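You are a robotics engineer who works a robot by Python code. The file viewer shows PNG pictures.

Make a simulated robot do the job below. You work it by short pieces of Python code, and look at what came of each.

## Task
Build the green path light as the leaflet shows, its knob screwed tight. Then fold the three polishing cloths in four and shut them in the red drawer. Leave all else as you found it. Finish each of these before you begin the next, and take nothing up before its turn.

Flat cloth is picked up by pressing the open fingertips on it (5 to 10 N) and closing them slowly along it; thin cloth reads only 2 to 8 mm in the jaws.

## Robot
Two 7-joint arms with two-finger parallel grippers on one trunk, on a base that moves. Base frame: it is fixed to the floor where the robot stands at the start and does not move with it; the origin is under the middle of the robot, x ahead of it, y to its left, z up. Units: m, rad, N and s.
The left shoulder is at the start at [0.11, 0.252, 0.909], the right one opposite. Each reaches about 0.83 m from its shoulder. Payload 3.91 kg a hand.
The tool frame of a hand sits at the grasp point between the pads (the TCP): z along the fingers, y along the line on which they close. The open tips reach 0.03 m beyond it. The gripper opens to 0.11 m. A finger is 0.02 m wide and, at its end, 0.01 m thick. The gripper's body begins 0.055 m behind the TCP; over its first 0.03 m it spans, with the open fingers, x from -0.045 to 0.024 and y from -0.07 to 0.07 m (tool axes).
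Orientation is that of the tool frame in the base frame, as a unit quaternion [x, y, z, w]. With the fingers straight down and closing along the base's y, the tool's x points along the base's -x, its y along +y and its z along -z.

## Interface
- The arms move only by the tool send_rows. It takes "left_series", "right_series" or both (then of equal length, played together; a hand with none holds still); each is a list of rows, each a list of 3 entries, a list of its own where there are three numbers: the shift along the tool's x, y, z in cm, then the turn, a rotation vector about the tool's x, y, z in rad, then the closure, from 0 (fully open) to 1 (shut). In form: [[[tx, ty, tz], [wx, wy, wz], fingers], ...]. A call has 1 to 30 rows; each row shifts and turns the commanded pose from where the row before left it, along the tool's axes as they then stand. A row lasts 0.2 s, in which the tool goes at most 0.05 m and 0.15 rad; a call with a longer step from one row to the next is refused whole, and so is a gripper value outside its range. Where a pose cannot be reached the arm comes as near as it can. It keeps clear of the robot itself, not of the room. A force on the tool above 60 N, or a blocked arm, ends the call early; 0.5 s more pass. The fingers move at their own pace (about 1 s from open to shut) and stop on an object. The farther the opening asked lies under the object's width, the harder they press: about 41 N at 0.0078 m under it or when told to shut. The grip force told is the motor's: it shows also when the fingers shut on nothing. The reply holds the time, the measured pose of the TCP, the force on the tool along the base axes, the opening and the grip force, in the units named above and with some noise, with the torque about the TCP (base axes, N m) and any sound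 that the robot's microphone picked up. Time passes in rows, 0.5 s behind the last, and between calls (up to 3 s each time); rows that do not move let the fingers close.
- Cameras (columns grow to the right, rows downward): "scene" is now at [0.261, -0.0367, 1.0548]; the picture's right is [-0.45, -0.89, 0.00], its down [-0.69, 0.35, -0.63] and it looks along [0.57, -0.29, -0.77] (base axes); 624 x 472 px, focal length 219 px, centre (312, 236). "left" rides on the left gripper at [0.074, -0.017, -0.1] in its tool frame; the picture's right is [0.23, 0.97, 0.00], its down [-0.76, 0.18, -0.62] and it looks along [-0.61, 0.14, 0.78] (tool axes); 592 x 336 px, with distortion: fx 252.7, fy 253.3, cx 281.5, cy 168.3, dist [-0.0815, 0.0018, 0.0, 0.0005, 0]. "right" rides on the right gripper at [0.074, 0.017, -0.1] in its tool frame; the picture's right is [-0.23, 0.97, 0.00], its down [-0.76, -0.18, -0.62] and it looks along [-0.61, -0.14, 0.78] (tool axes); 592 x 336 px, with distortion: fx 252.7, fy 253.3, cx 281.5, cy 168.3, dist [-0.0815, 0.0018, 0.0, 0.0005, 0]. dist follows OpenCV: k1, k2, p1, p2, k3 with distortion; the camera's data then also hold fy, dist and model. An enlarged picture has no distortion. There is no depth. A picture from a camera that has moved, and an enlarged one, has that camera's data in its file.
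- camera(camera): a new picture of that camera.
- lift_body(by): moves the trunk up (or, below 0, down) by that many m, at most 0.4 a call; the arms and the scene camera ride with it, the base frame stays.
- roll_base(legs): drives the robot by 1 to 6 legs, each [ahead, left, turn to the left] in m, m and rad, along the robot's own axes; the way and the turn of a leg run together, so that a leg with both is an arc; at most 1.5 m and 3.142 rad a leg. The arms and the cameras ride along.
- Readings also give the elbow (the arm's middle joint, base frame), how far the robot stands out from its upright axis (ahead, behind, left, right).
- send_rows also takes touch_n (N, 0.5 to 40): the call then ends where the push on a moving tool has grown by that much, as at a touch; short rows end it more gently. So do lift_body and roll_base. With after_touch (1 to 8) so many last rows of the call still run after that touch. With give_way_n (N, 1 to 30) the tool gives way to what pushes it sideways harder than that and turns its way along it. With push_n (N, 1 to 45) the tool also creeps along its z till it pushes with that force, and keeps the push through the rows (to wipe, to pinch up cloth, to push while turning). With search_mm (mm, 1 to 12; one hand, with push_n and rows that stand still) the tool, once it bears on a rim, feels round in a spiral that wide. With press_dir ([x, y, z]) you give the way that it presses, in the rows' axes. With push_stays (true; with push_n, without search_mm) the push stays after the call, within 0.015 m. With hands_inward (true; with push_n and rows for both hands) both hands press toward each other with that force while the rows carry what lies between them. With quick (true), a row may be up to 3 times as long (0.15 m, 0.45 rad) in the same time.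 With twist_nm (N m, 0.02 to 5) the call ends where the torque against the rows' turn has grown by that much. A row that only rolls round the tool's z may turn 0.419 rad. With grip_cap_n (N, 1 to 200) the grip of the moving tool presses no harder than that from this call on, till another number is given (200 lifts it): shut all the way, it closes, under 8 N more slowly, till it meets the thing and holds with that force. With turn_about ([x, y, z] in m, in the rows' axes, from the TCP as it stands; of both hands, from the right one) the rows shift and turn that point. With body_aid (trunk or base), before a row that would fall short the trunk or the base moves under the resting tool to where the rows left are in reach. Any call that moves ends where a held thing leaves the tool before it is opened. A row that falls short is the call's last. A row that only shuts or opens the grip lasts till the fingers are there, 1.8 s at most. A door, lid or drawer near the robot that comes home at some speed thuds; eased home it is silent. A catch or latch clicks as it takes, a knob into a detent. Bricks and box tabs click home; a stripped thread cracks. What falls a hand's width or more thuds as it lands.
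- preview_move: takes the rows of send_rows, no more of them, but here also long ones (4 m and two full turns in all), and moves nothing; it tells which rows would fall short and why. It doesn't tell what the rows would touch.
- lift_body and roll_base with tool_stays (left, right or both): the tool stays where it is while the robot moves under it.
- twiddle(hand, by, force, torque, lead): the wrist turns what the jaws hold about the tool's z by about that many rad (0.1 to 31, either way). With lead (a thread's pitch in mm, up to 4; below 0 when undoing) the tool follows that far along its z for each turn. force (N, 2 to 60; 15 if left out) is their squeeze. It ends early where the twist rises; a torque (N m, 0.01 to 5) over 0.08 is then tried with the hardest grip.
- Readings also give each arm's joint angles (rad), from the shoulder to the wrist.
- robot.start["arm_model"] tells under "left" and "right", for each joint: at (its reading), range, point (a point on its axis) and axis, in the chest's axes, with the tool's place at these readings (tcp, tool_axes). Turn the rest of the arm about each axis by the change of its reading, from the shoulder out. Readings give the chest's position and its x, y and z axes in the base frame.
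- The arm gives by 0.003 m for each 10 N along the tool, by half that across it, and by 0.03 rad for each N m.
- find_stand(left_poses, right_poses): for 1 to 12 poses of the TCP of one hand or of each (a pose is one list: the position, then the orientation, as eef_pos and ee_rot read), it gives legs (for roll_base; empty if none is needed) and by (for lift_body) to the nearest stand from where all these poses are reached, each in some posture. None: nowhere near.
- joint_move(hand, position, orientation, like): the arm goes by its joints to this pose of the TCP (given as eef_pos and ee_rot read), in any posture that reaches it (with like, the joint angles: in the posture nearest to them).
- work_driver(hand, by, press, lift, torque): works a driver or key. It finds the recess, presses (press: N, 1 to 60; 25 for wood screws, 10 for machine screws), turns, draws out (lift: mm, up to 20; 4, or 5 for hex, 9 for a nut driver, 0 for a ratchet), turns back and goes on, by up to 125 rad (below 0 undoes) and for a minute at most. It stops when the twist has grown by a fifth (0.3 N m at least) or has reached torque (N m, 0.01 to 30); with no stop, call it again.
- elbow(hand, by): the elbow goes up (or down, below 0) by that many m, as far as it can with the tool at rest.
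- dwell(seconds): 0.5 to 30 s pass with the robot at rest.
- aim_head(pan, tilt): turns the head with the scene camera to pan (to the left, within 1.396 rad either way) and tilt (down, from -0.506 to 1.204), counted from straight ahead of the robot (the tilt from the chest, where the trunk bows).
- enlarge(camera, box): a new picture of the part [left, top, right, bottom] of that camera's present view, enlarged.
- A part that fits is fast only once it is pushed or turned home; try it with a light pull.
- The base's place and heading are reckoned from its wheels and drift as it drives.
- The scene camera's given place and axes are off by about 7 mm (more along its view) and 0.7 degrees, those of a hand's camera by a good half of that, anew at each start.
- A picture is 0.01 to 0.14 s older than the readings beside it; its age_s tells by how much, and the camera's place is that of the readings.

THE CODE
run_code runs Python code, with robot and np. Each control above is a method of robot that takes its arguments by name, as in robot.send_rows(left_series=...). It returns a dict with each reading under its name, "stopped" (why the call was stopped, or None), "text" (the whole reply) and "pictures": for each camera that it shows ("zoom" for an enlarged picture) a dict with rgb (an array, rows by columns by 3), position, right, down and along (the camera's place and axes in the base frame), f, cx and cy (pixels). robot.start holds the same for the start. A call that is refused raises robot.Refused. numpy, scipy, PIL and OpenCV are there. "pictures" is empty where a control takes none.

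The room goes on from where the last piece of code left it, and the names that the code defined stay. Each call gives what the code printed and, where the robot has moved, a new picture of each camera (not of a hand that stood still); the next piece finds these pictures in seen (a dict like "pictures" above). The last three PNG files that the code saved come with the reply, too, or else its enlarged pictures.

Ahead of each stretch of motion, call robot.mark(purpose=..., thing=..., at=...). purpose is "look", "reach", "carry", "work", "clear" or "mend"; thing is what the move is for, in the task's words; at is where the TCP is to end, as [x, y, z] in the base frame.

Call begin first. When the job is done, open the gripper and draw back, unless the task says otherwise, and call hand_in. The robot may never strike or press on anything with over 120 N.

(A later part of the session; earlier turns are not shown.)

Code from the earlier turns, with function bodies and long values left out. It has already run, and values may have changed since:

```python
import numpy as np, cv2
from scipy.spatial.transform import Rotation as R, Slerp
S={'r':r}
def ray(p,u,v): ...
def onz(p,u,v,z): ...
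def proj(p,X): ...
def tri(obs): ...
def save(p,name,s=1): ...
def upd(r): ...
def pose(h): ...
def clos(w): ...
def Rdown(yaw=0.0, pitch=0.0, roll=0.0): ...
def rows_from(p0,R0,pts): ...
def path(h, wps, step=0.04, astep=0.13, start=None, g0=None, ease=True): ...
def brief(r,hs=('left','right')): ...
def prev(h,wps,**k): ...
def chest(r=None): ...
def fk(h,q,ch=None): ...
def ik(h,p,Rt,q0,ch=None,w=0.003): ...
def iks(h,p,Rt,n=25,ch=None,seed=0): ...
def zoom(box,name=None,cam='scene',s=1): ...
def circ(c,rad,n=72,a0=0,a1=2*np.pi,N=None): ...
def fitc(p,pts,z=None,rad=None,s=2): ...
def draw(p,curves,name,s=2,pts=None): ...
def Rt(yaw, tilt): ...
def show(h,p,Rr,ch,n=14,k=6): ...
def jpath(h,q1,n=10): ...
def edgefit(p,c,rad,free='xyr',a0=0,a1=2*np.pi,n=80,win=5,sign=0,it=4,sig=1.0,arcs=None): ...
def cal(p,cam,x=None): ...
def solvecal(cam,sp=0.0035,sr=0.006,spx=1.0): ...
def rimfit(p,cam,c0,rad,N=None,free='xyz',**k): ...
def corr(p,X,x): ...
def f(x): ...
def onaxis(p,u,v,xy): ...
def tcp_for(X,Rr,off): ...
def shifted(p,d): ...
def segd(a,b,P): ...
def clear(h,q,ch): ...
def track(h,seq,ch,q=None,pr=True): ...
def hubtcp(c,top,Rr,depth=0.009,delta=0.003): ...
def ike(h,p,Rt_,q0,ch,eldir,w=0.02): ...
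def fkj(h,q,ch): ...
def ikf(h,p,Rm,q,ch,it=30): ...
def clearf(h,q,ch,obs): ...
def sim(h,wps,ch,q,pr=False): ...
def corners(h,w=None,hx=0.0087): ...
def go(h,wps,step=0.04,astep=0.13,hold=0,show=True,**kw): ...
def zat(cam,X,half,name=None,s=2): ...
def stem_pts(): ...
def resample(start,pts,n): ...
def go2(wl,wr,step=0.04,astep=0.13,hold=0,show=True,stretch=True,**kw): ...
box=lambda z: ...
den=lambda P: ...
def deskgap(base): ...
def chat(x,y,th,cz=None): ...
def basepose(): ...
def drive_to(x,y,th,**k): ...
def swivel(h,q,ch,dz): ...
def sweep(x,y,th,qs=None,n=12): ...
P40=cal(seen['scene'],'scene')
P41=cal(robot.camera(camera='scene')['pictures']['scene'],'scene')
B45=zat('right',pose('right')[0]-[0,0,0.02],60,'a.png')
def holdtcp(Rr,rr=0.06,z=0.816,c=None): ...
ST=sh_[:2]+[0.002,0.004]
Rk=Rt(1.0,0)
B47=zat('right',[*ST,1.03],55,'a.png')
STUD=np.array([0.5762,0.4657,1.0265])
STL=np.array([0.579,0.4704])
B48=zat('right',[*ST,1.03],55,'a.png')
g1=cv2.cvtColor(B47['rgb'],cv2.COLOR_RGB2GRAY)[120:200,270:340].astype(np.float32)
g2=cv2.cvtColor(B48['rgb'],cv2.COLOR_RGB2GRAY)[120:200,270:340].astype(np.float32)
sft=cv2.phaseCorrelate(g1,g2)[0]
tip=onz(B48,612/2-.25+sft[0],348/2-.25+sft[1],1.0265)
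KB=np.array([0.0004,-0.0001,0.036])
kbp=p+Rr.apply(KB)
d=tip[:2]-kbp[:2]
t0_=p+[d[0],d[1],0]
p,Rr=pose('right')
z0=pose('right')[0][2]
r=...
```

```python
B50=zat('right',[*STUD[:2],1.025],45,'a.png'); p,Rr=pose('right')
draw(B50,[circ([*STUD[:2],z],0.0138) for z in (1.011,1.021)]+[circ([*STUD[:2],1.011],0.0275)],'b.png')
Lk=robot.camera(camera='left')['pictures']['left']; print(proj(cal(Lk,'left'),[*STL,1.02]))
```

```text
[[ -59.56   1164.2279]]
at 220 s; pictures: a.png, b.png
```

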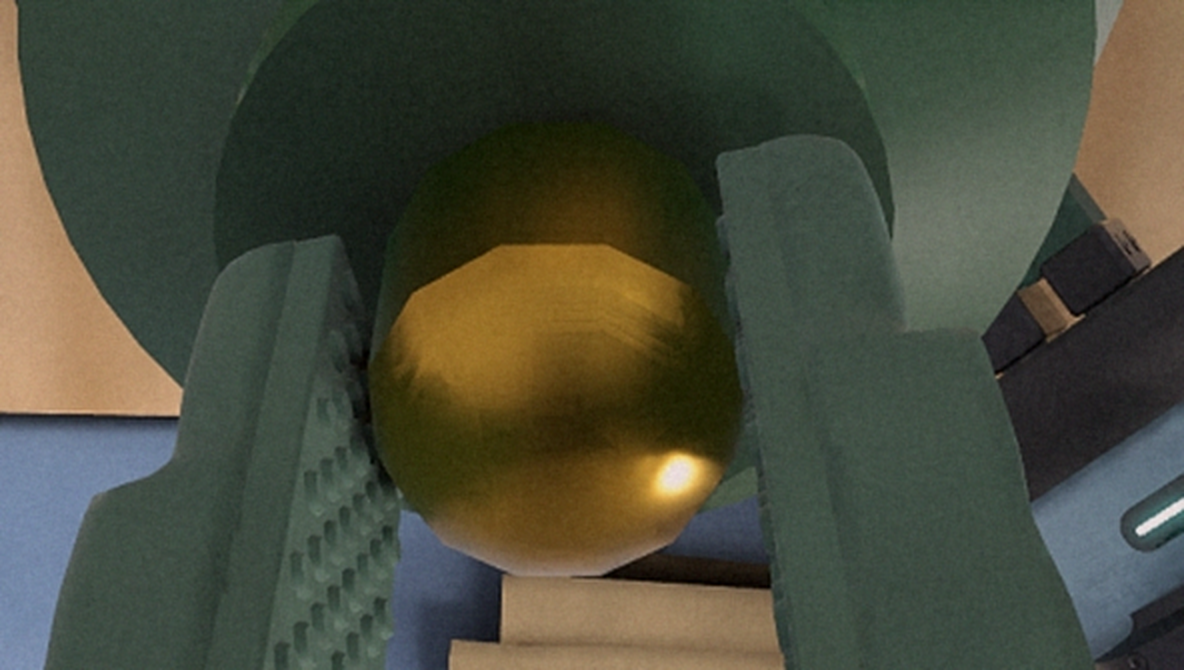

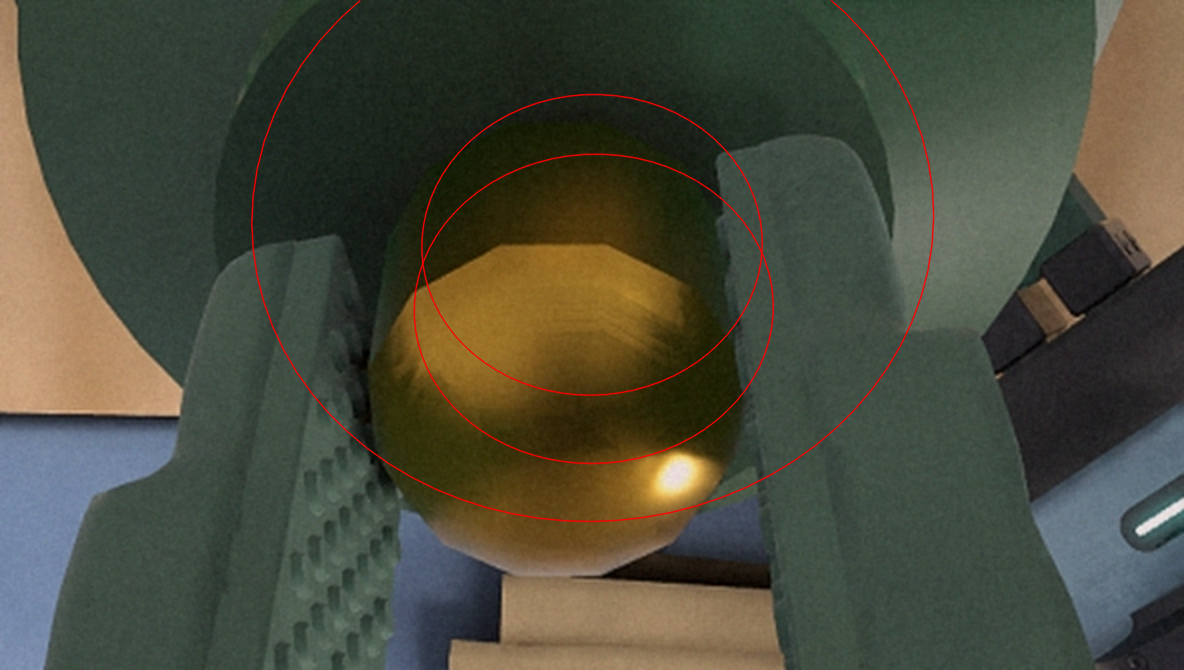

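```python
k1=fitc(B50,[(413,291),(500,243),(608,243),(690,290),(443,546),(505,575),(605,575),(675,541)],rad=0.0138); print(k1,Rr.inv().apply(k1[0]-p))
h1=fitc(B50,[(216,230),(222,150),(243,92),(300,20),(825,30),(865,90),(888,170),(894,230)],rad=0.0275); print(h1,Rr.inv().apply(h1[0]-p))
k0=fitc(B45,[(597,222),(672,241),(522,238),(596,475),(662,459),(525,456)],rad=0.0138); o0=B45['position']
pb=np.array([0.8605,-0.3182,1.0903]); print('before, in tool',Rt(1.5,0).inv().apply(k0[0]-pb))
```

```text
(array([0.5795, 0.4627, 1.0398]), np.float64(0.013799999999982403), np.float64(0.0002644918135062324)) [ 0.0029 -0.0012  0.0105]
(array([0.5792, 0.4661, 1.0103]), np.float64(0.027499999999997225), np.float64(0.00012813382455640422)) [-0.0005 -0.0018  0.0399]
before, in tool [0.002  0.0005 0.014 ]
at 220 s; pictures: none, as the robot has not moved
```

```python
p,Rr=pose('right')
r=go('right',[(None,None,clos(0.036)),(p+[0,0,0.003],None,None)],grip_cap_n=200,show=False)
r=upd(robot.twiddle(hand='right',by=31,force=15,torque=0.4,lead=1.25)); brief(r)
A51=zat('scene',[*ST,1.025],25,'b.png'); B51=zat('right',[*STUD[:2],1.025],45,'a.png')
```

```text
STOPPED: the twist at the wrist rose to the torque asked for
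left p [0.5194 0.5213 0.8363] z [ 0.633 -0.533 -0.562] y [-0.645 -0.764 -0.002] F [-4.5, 1.5, 14.6] T [-0.15, -0.11, -0.06] w 0.0 gf 31.5 el [0.147, 0.7619, 1.052]
right p [0.5771 0.4661 1.0492] z [ 0.018  0.    -1.   ] y [ 0.238 -0.971  0.004] F [-0.4, -0.6, -0.3] T [0.1, -0.05, 0.01] w 0.0432 gf 0.1 el [0.53, 0.161, 1.2261]
  >> stops so far: 1
  >> fingers rolled: 19.862
  >> strokes: 10
  >> stopped: the twist at the wrist rose to the torque asked for
at 288 s; pictures: scene, right, b.png, a.png
```

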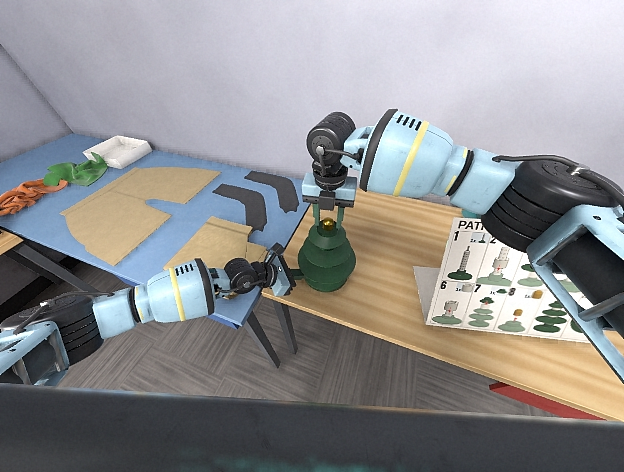

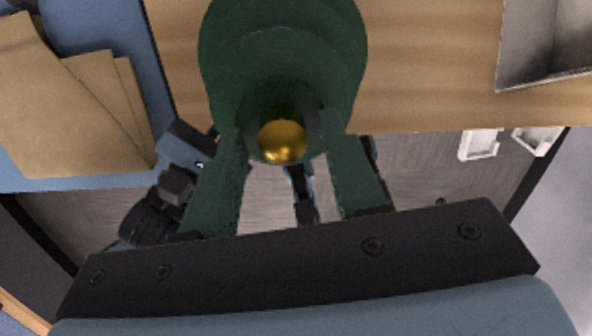

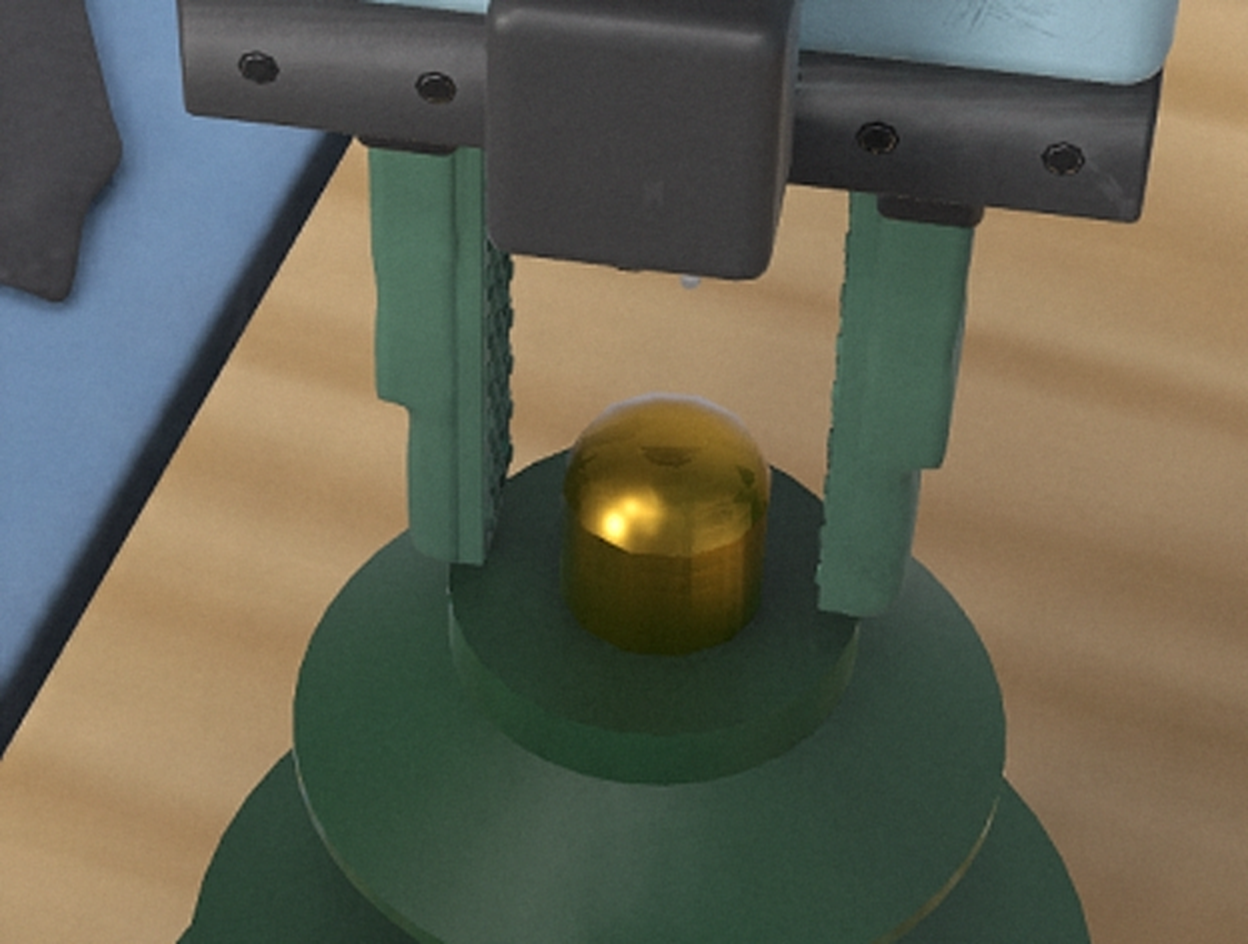

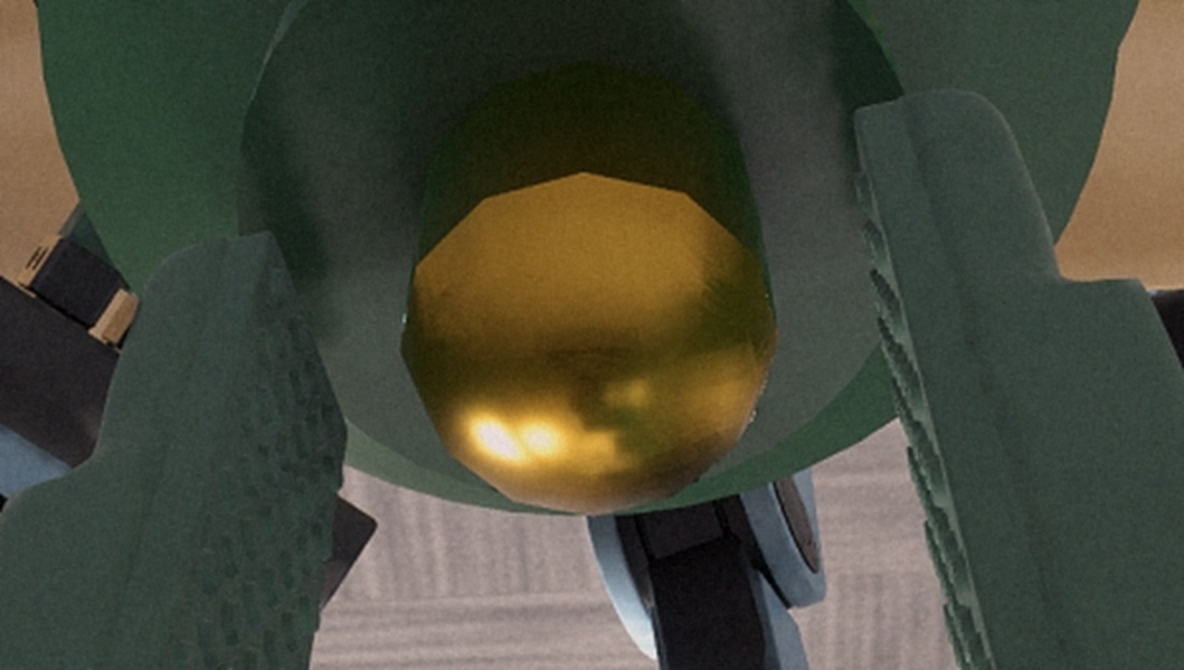

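```python
Ak=zat('scene',[*ST,1.018],14,'b.png')
c0=fitc(A51,[(449,585),(462,640),(520,700),(650,736),(760,718),(840,665),(520,465),(780,468)],rad=0.0275)[0]
hub=edgefit(Ak,c0,0.0275,free='xyz',win=8,sig=1.5,arcs=[(1.9,5.2),(-0.6,-0.2),(0.95,1.25)]); print(c0,hub)
draw(Ak,[circ(hub[0],0.0275),circ(hub[0],0.0138)],'c.png')
g=Ak['rgb'].astype(float); g=np.clip((g/110)**0.8*255,0,255).astype(np.uint8); save(g,'b.png',2)
```

```text
[0.5691 0.4616 1.0151] (array([0.5742, 0.4634, 1.0093]), 0.0275, 0.2512902030423235)
at 288 s; pictures: c.png, b.png
```

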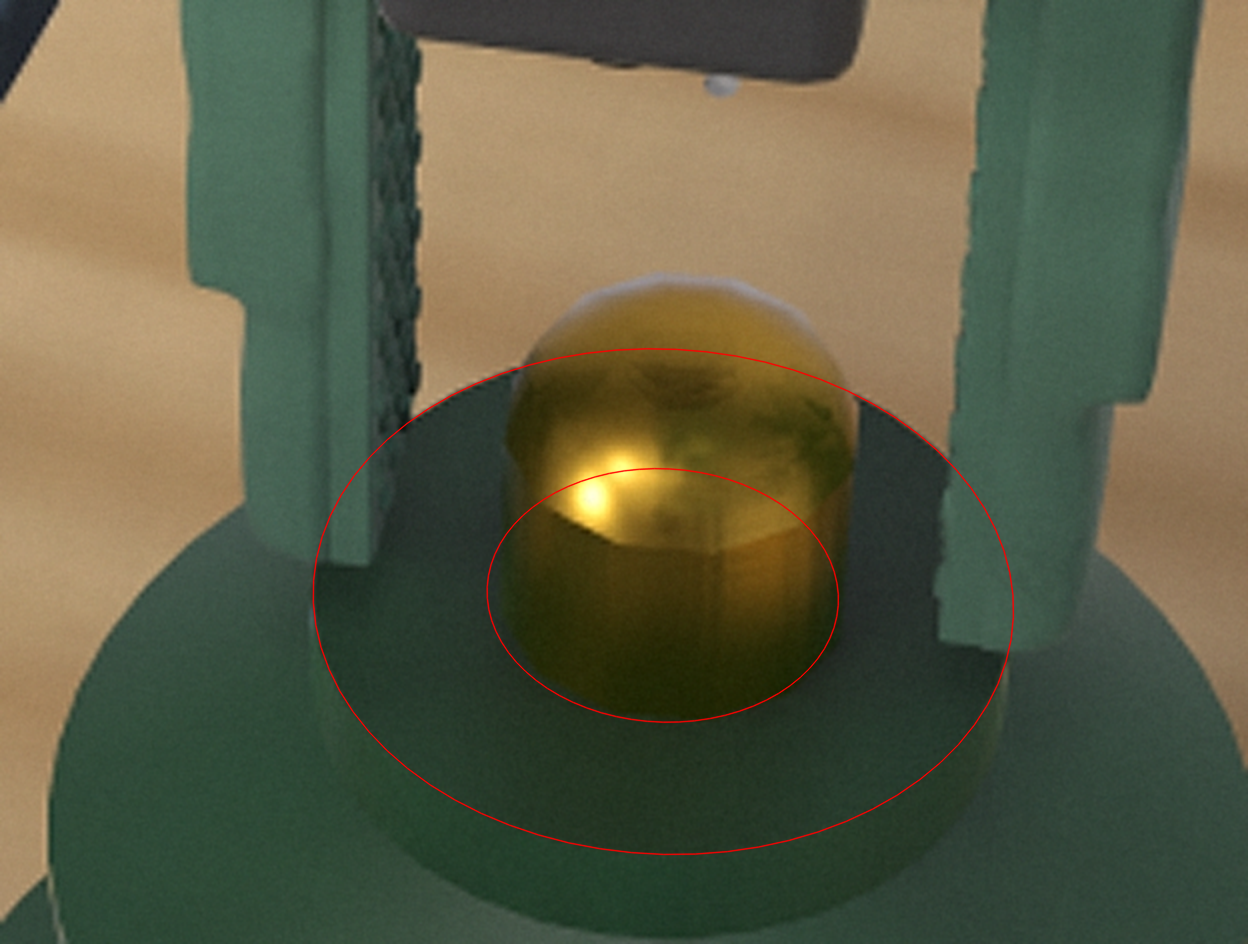

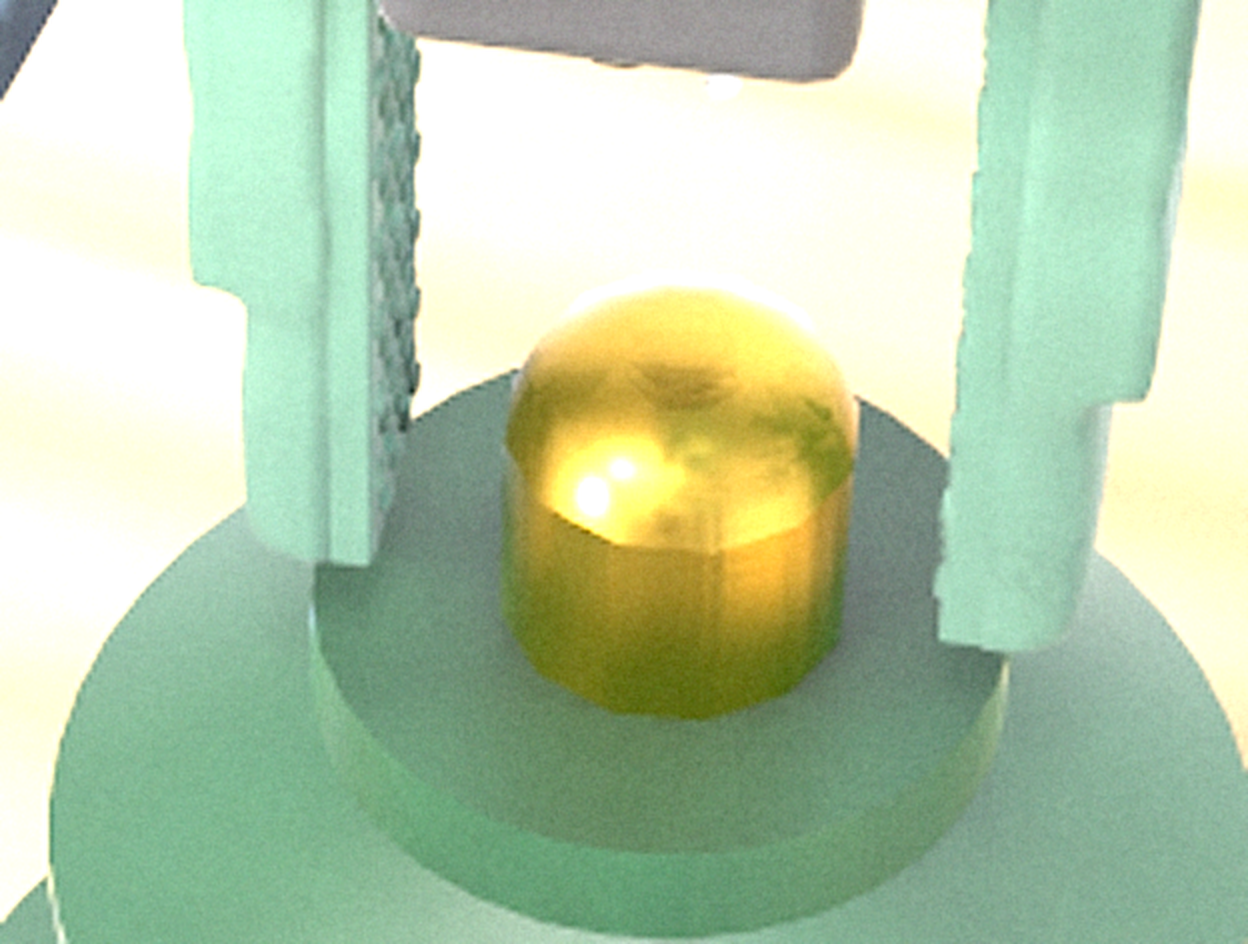

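```python
r=go('right',[(None,None,1.0)],hold=2); t0z=r['right_ft_torque'][2]; R0=pose('right')[1]
r=upd(robot.send_rows(right_series=[[[0,0,0],[0,0,0.025],1.0]]*16,twist_nm=0.55)); brief(r); print('turned',(R0.inv()*pose('right')[1]).as_rotvec(),t0z)
B52=zat('scene',[*ST,1.018],14,'b.png')
```

```text
right p [0.5773 0.4658 1.0487] z [ 0.014 -0.002 -1.   ] y [ 0.238 -0.971  0.006] F [0.5, -1.2, 1.3] T [0.08, -0.05, 0.01] w 0.0261 gf 41.1 el [0.5299, 0.1622, 1.226]
  >> right joints allow a turn about the tool's z of: [1.745, -4.189]
  >> stops so far: 1
left p [0.5195 0.5214 0.8363] z [ 0.633 -0.533 -0.562] y [-0.645 -0.764 -0.002] F [-4.3, 1.3, 14.1] T [-0.15, -0.12, -0.05] w 0.0 gf 32.1 el [0.147, 0.7619, 1.052]
right p [0.5767 0.4662 1.0483] z [ 0.018 -0.003 -1.   ] y [-0.138 -0.99   0.001] F [0.3, -0.9, 0.9] T [0.06, -0.02, 0.49] w 0.0264 gf 40.5 el [0.53, 0.1619, 1.224]
  >> right joints allow a turn about the tool's z of: [1.396, -4.538]
  >> stops so far: 1
turned [-0.0011  0.0034  0.3786] 0.01
at 295 s; pictures: scene, right, b.png
```

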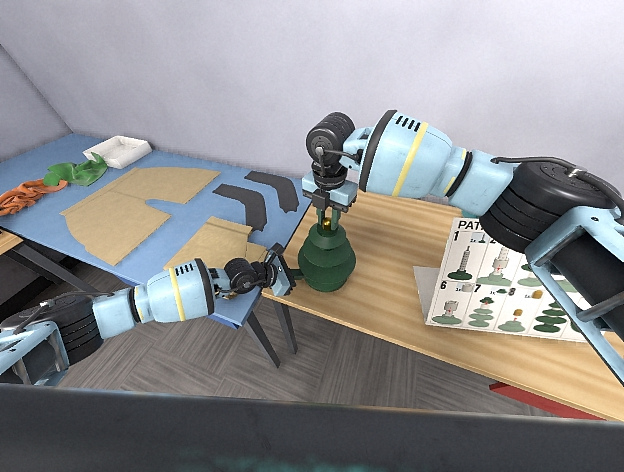

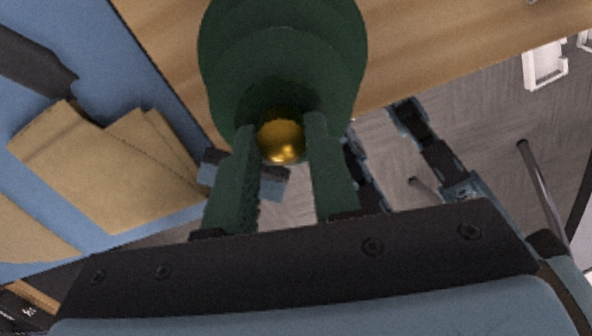

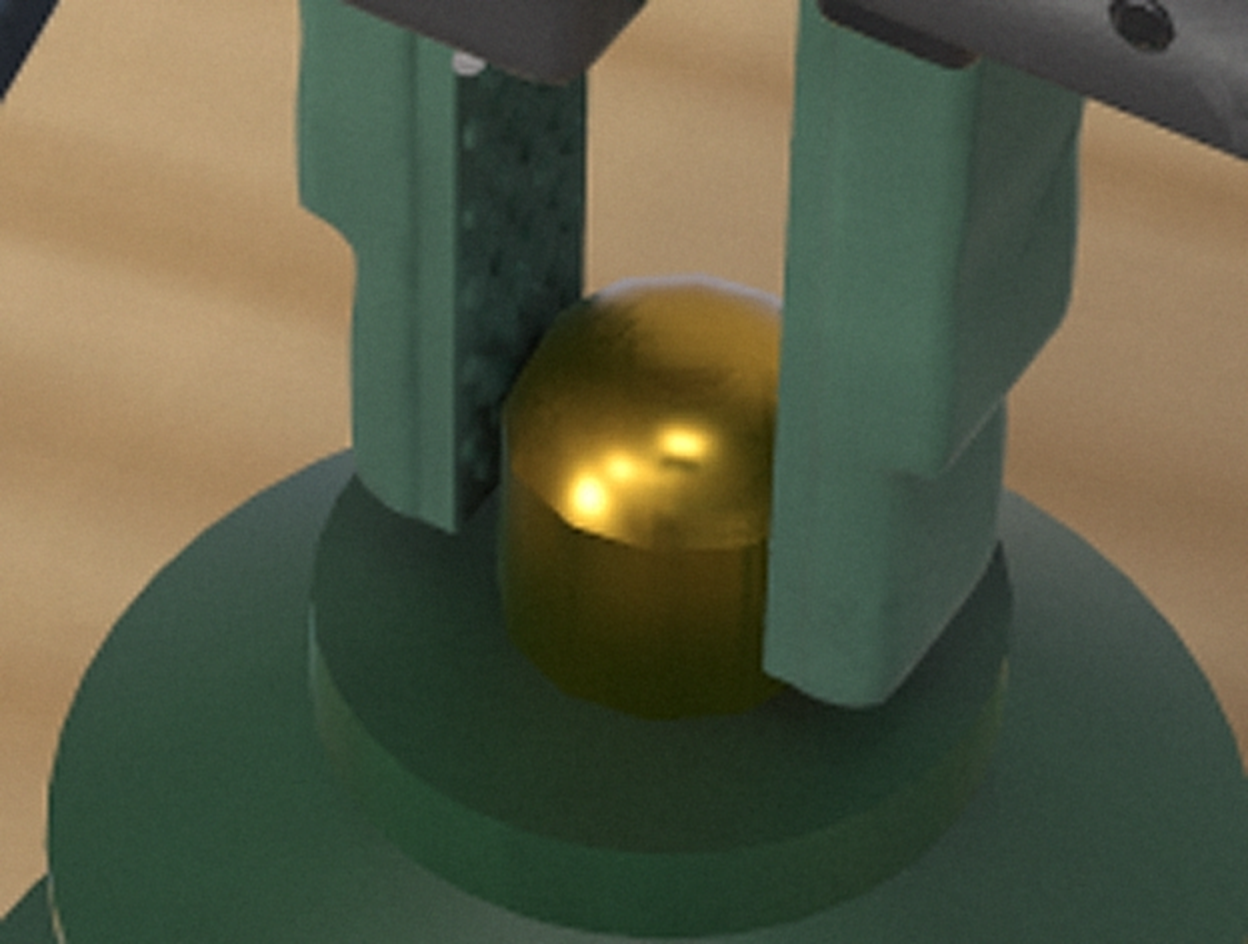

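```python
R0=pose('right')[1]
r=upd(robot.send_rows(right_series=[[[0,0,0],[0,0,0.03],1.0]]*12,twist_nm=0.13)); brief(r); print('turned',(R0.inv()*pose('right')[1]).as_rotvec())
B53=zat('scene',[*ST,1.018],14,'b.png')
```

```text
left p [0.5197 0.5214 0.8362] z [ 0.633 -0.533 -0.562] y [-0.645 -0.764 -0.002] F [-4.3, 1.1, 14.4] T [-0.14, -0.1, -0.06] w 0.0 gf 32.0 el [0.147, 0.7619, 1.052]
right p [0.5772 0.4663 1.0481] z [ 0.014 -0.002 -1.   ] y [-0.488 -0.873 -0.005] F [0.1, 0.5, 0.7] T [0.0, 0.0, 0.3] w 0.0273 gf 40.8 el [0.5301, 0.1619, 1.2211]
  >> right joints allow a turn about the tool's z of: [0.873, -4.887]
  >> stops so far: 1
turned [ 0.0004 -0.0041  0.3713]
at 298 s; pictures: scene, right, b.png
```

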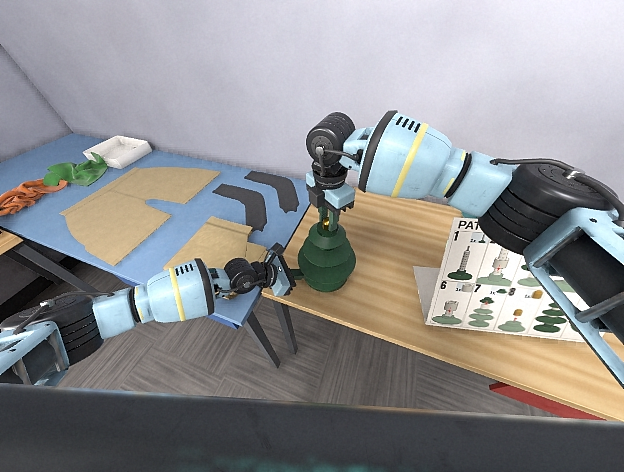

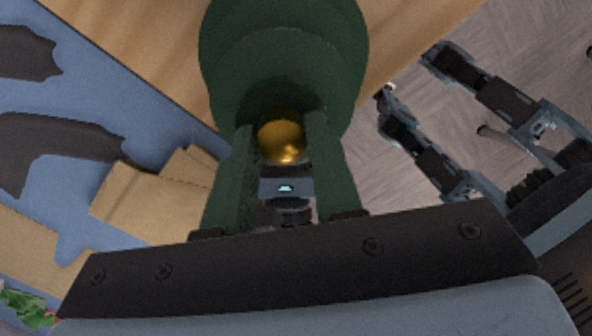

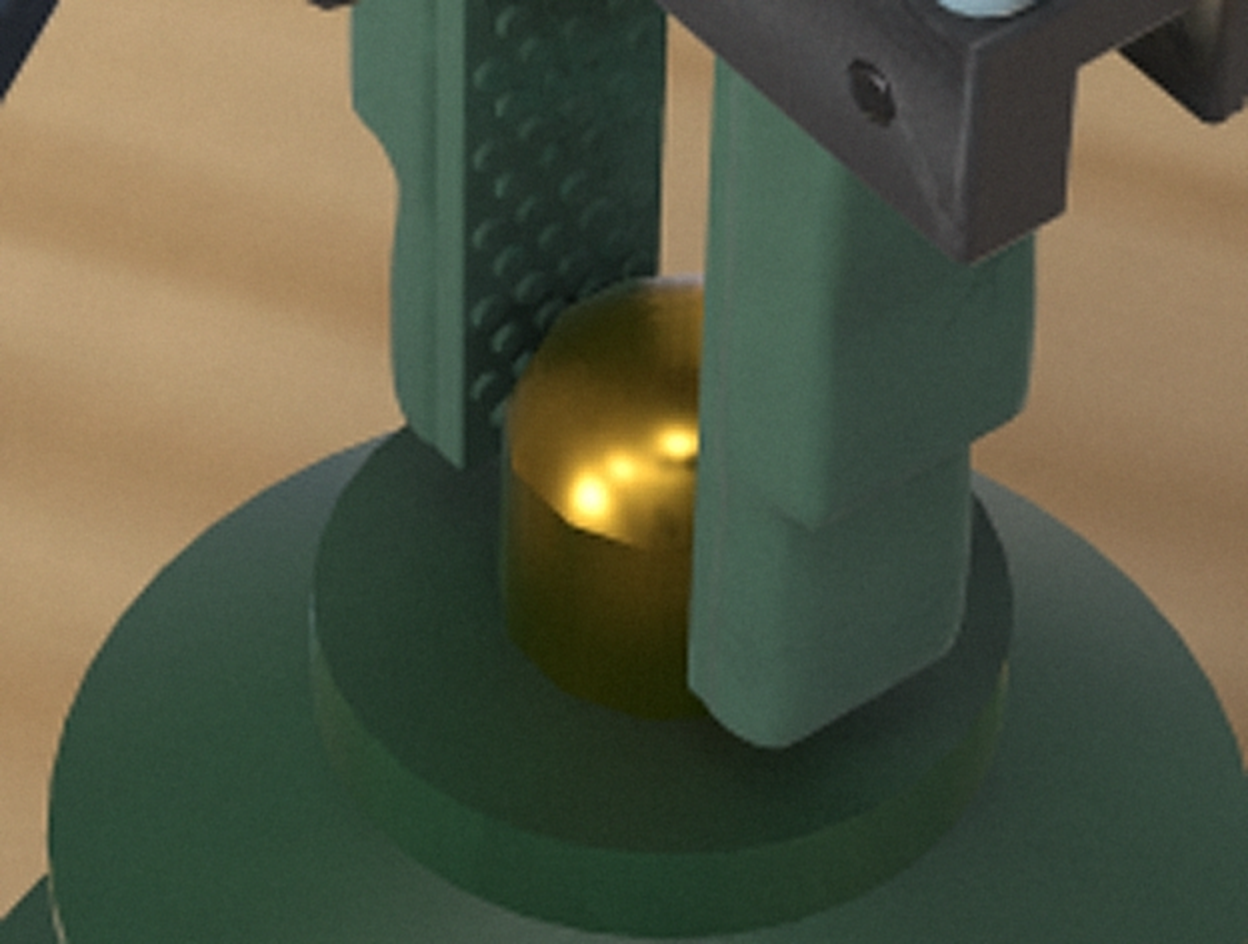

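```python
robot.mark(purpose="clear", thing="path light", at=[0.50,0.05,1.1])
go('right',[(None,None,clos(0.05))],show=False)
pr,Rr=pose('right'); pl,Rl=pose('left'); zl=Rl.apply([0,0,1]); print(S['r']['right_joint angles'],S['r']['left_joint angles'])
wr=[(pr+[0,0,0.045],Rt(-0.51,0),None,0.022),((0.53,0.32,1.10),Rt(0.0,np.radians(10))),((0.55,0.10,1.10),Rt(0.45,np.radians(15)))]
wl=[(pl+[0,0,0.008]-0.01*zl,None,None,0.012),(pl-0.085*zl+[0,0,0.008],None,None,0.028),((0.39,0.66,1.0),Rt(-0.3,np.radians(35)),0.7),((0.32,0.76,1.08),Rt(0.2,np.radians(15)),0.5)]
prev('right',wr);prev('left',wl)
```

```text
[1.639, 0.136, -1.457, 1.285, -1.71, 1.641, 2.037] [0.937, 0.654, -1.389, 1.578, -1.899, 0.307, -0.367]
every row is in reach
every row is in reach
at 298 s; pictures: scene, right
```

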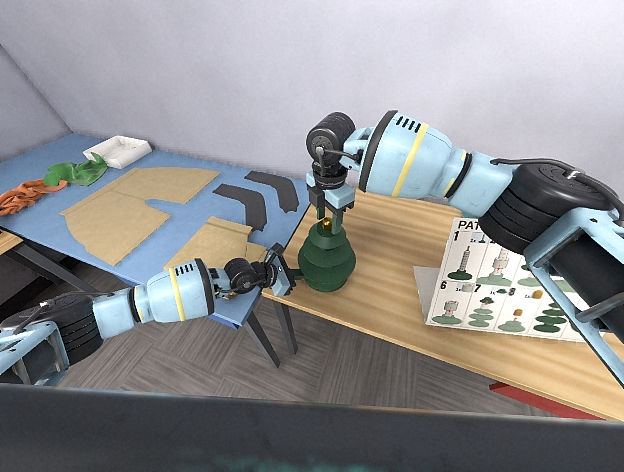

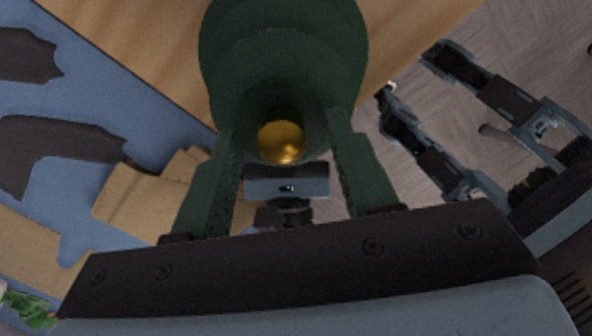

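```python
r=go2(wl,wr,step=0.04,stretch=False); print(r['right_joint angles'],r['left_joint angles'])
A54=zat('scene',[*ST,0.92],50,'a.png'); L54=zat('left',[*STL,0.92],80,'b.png')
```

```text
left p [0.3215 0.7573 1.0768] z [ 0.244  0.055 -0.968] y [ 0.201 -0.98  -0.005] F [-0.2, 0.0, 0.2] T [0.0, -0.02, -0.01] w 0.0549 gf 0.0 el [-0.013, 0.852, 1.2219]
right p [0.5497 0.0994 1.1   ] z [ 0.231  0.112 -0.967] y [ 0.436 -0.9   -0.   ] F [0.1, -0.4, -0.1] T [0.06, 0.0, 0.02] w 0.0501 gf 0.0 el [0.415, -0.215, 1.248]
  >> left joints allow a turn about the tool's z of: [3.665, -2.269]
  >> right joints allow a turn about the tool's z of: [2.094, -3.84]
  >> stops so far: 1
[1.618, 1.398, -1.316, 2.384, -1.693, 1.518, 0.913] [1.213, 1.377, -0.963, 2.236, -1.747, 1.501, 0.644]
at 302 s; pictures: scene, right, left, a.png, b.png
```

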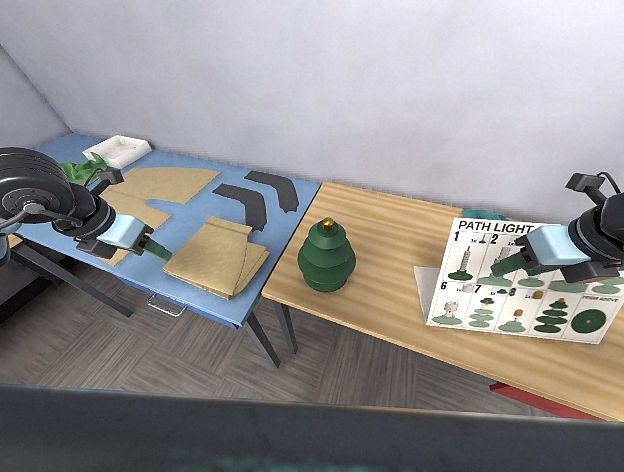

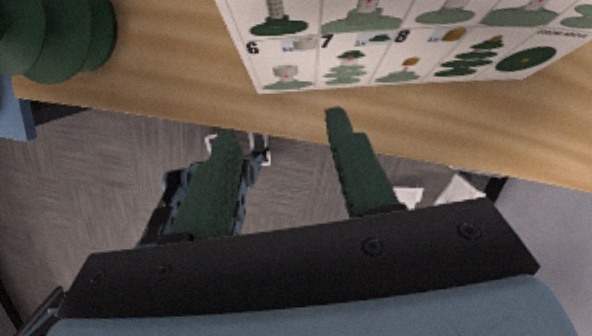

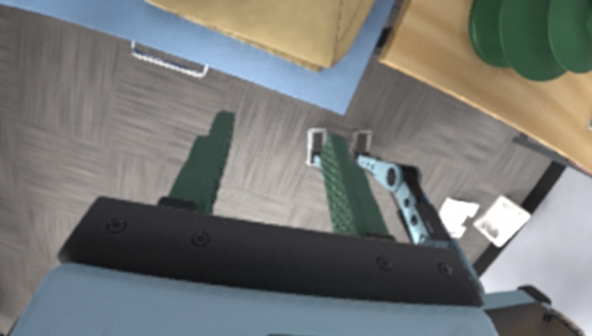

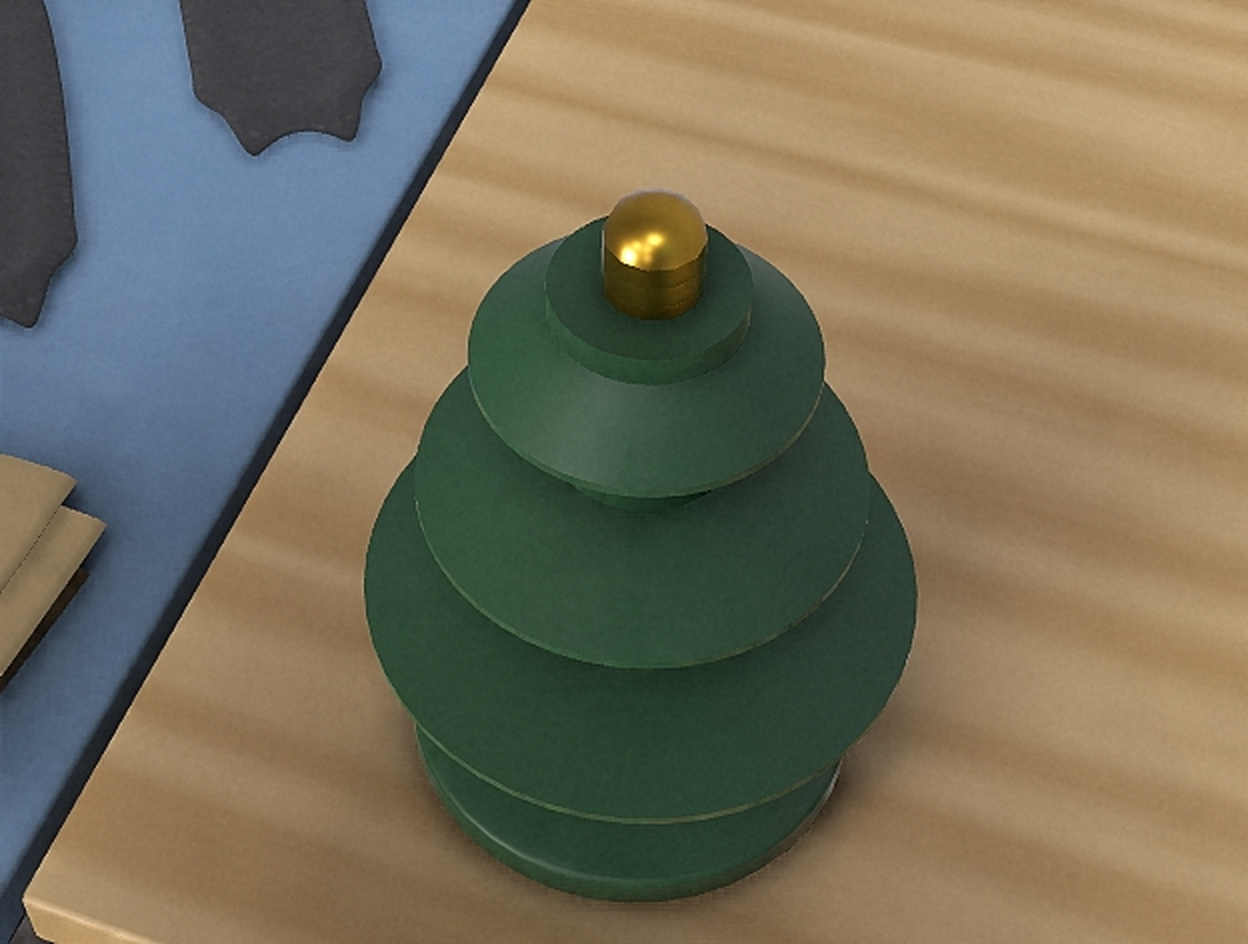

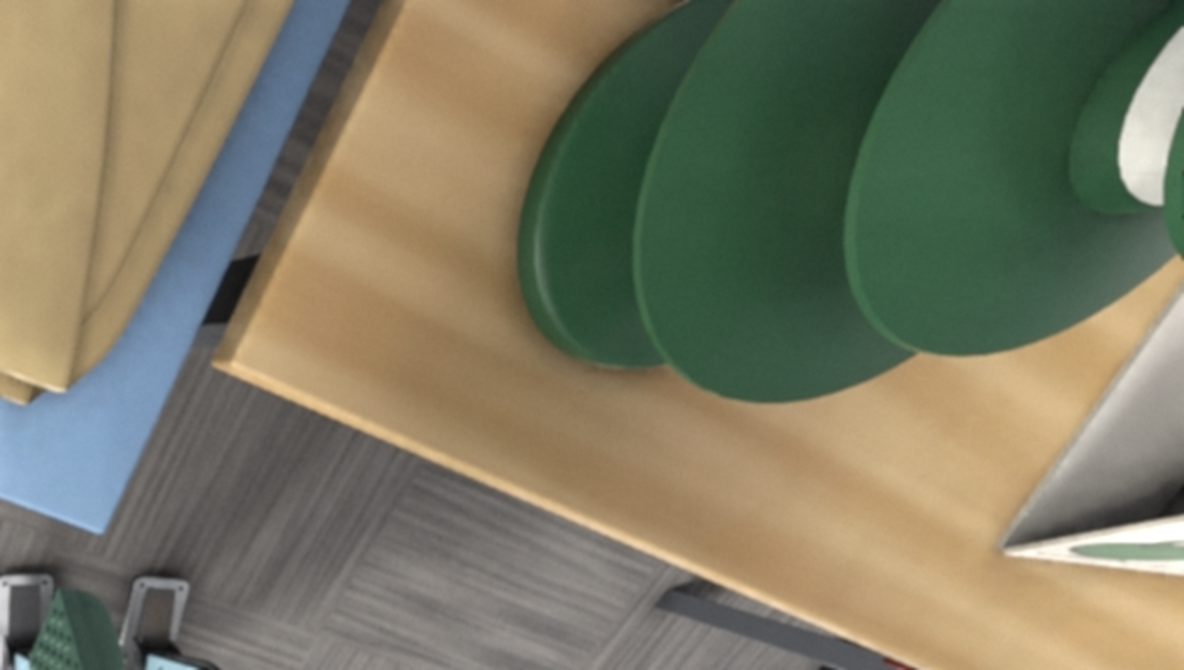

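```python
def legs_for(poses):
    b=basepose(); L=[]
    for x,y,th in poses:
        dth=th-b[2]; dth=(dth+np.pi)%(2*np.pi)-np.pi
        d=R.from_euler('z',-b[2]).apply([x-b[0],y-b[1],0])[:2]
        if abs(dth)>1e-3: d=np.linalg.solve(np.array([[np.sin(dth),-(1-np.cos(dth))],[1-np.cos(dth),np.sin(dth)]])/dth,d)
        L.append([float(d[0]),float(d[1]),float(dth)]); b=np.array([x,y,th])
    return L
def drive(poses,**k):
    L=legs_for(poses); print(np.round(L,2).tolist()); r=upd(robot.roll_base(legs=L,**k)); brief(r); print('base',r['robot x, y, heading'],basepose(),r['stands out']); return r
print('far table edge',[onz(P40,u,v,0.78).round(2) for u,v in [(318,153),(160,156),(115,157)]],[onz(P41,u,v,0.78).round(2) for u,v in [(538,288),(350,242),(258,221)]])
robot.mark(purpose="reach", thing="three polishing cloths", at=[-0.9,0.7,1.08])
r=drive([(-0.18,0.72,1.0),(-0.55,0.98,3.0)])
r=upd(robot.aim_head(pan=0.4,tilt=0.25))
P55=cal(robot.camera(camera='scene')['pictures']['scene'],'scene'); save(P55,'a.png',2)
```

```text
far table edge [array([0.23, 1.63, 0.78]), array([-0.99,  1.57,  0.78]), array([-1.34,  1.55,  0.78])] [array([0.23, 1.67, 0.78]), array([-1.07,  1.54,  0.78]), array([-2.5 ,  1.34,  0.78])]
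[[0.06, 0.53, 0.62], [0.46, 0.27, 2.0]]
left p [-0.969   0.6879  1.0764] z [-0.237  0.074 -0.969] y [ 0.342  0.94  -0.012] F [0.0, -0.4, 0.1] T [0.05, 0.01, -0.02] w 0.0549 gf 0.2 el [-0.735, 0.4328, 1.2211]
right p [-0.8185  1.3667  1.0997] z [-0.255  0.027 -0.967] y [0.101 0.995 0.001] F [0.2, 0.4, 0.0] T [-0.05, 0.04, 0.02] w 0.0501 gf 0.0 el [-0.539, 1.5638, 1.248]
  >> stops so far: 1
  >> cut short: leg 2
base [-0.5419, 0.9795, 2.972] [-0.5403  0.9812  2.9703] [0.44, 0.28, 0.65, 0.64]
at 314 s; pictures: scene, right, left, a.png
```

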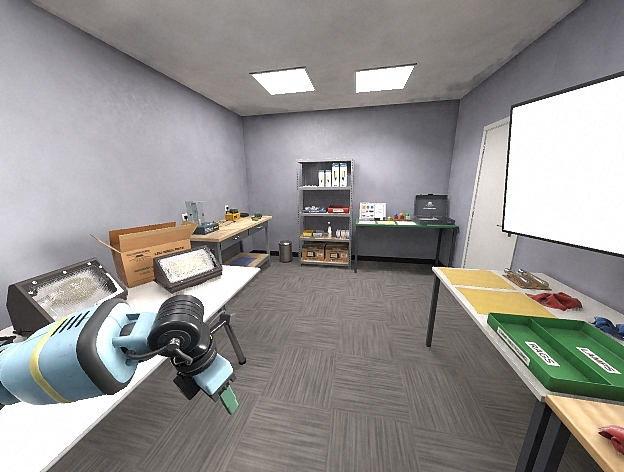

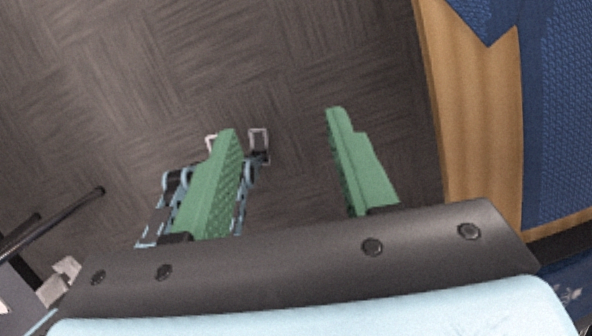

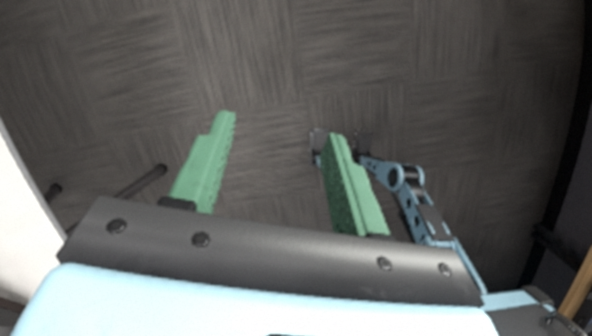

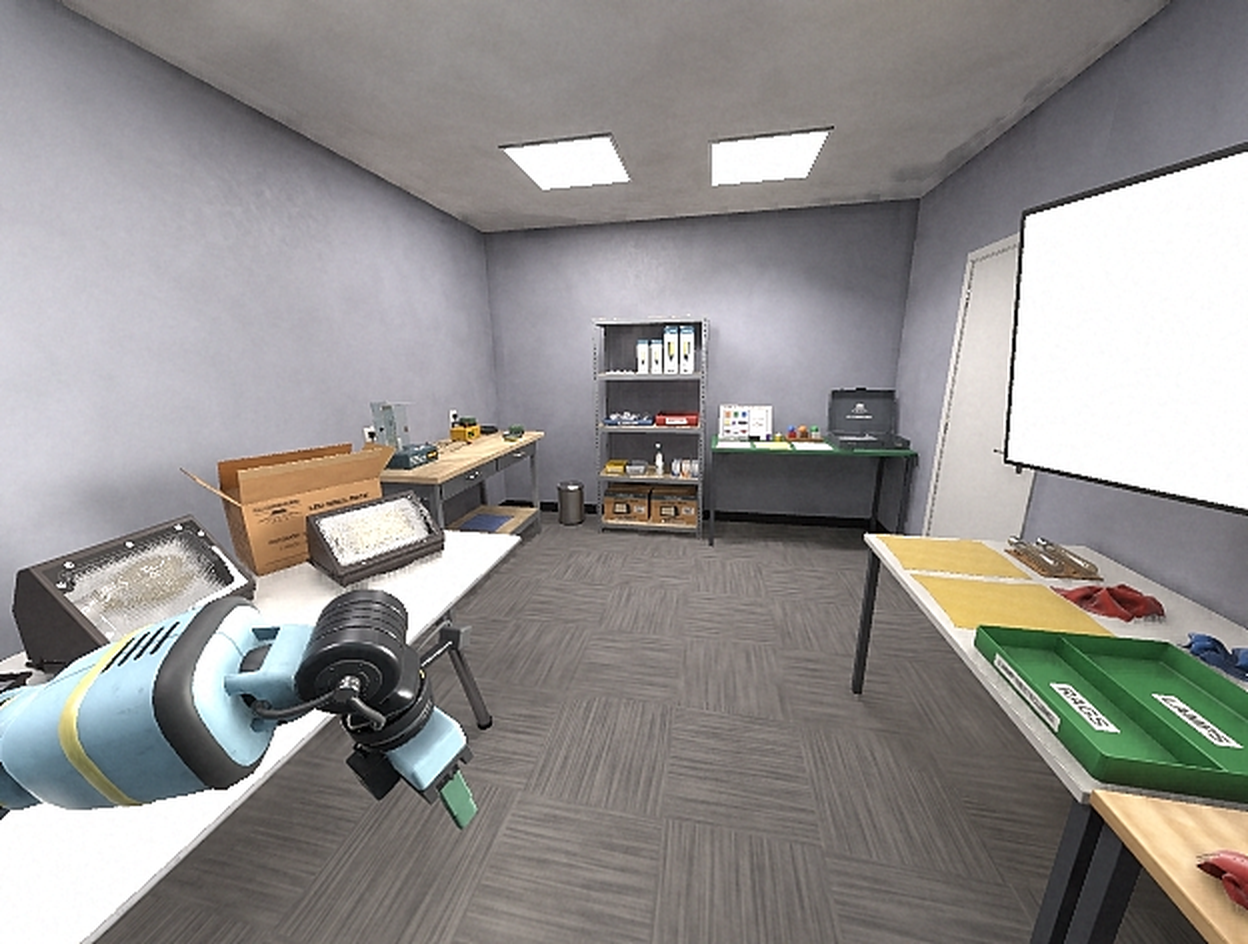

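```python
zoom([180,190,295,275],'a.png','scene',2);ZG=cal(zoom([350,185,465,240],'b.png','scene',2),'scene');zoom([290,150,370,275],'c.png','scene',2)
print('bench legs',onz(P55,356,273,0),onz(P55,450,279,0),'white table leg',onz(P55,428,347,0),'left table corner',onz(P55,260,268,0.74),onz(P55,45,470,0.74),'leg',onz(P55,242,363,0))
```

```text
bench legs [-4.0595  0.8313  0.    ] [-4.1606  2.2283  0.    ] white table leg [-2.5566  1.5558  0.    ] left table corner [-2.2784  0.0858  0.74  ] [-0.8984  0.1739  0.74  ] leg [-1.9946  0.0134  0.    ]
at 314 s; pictures: a.png, b.png, c.png
```

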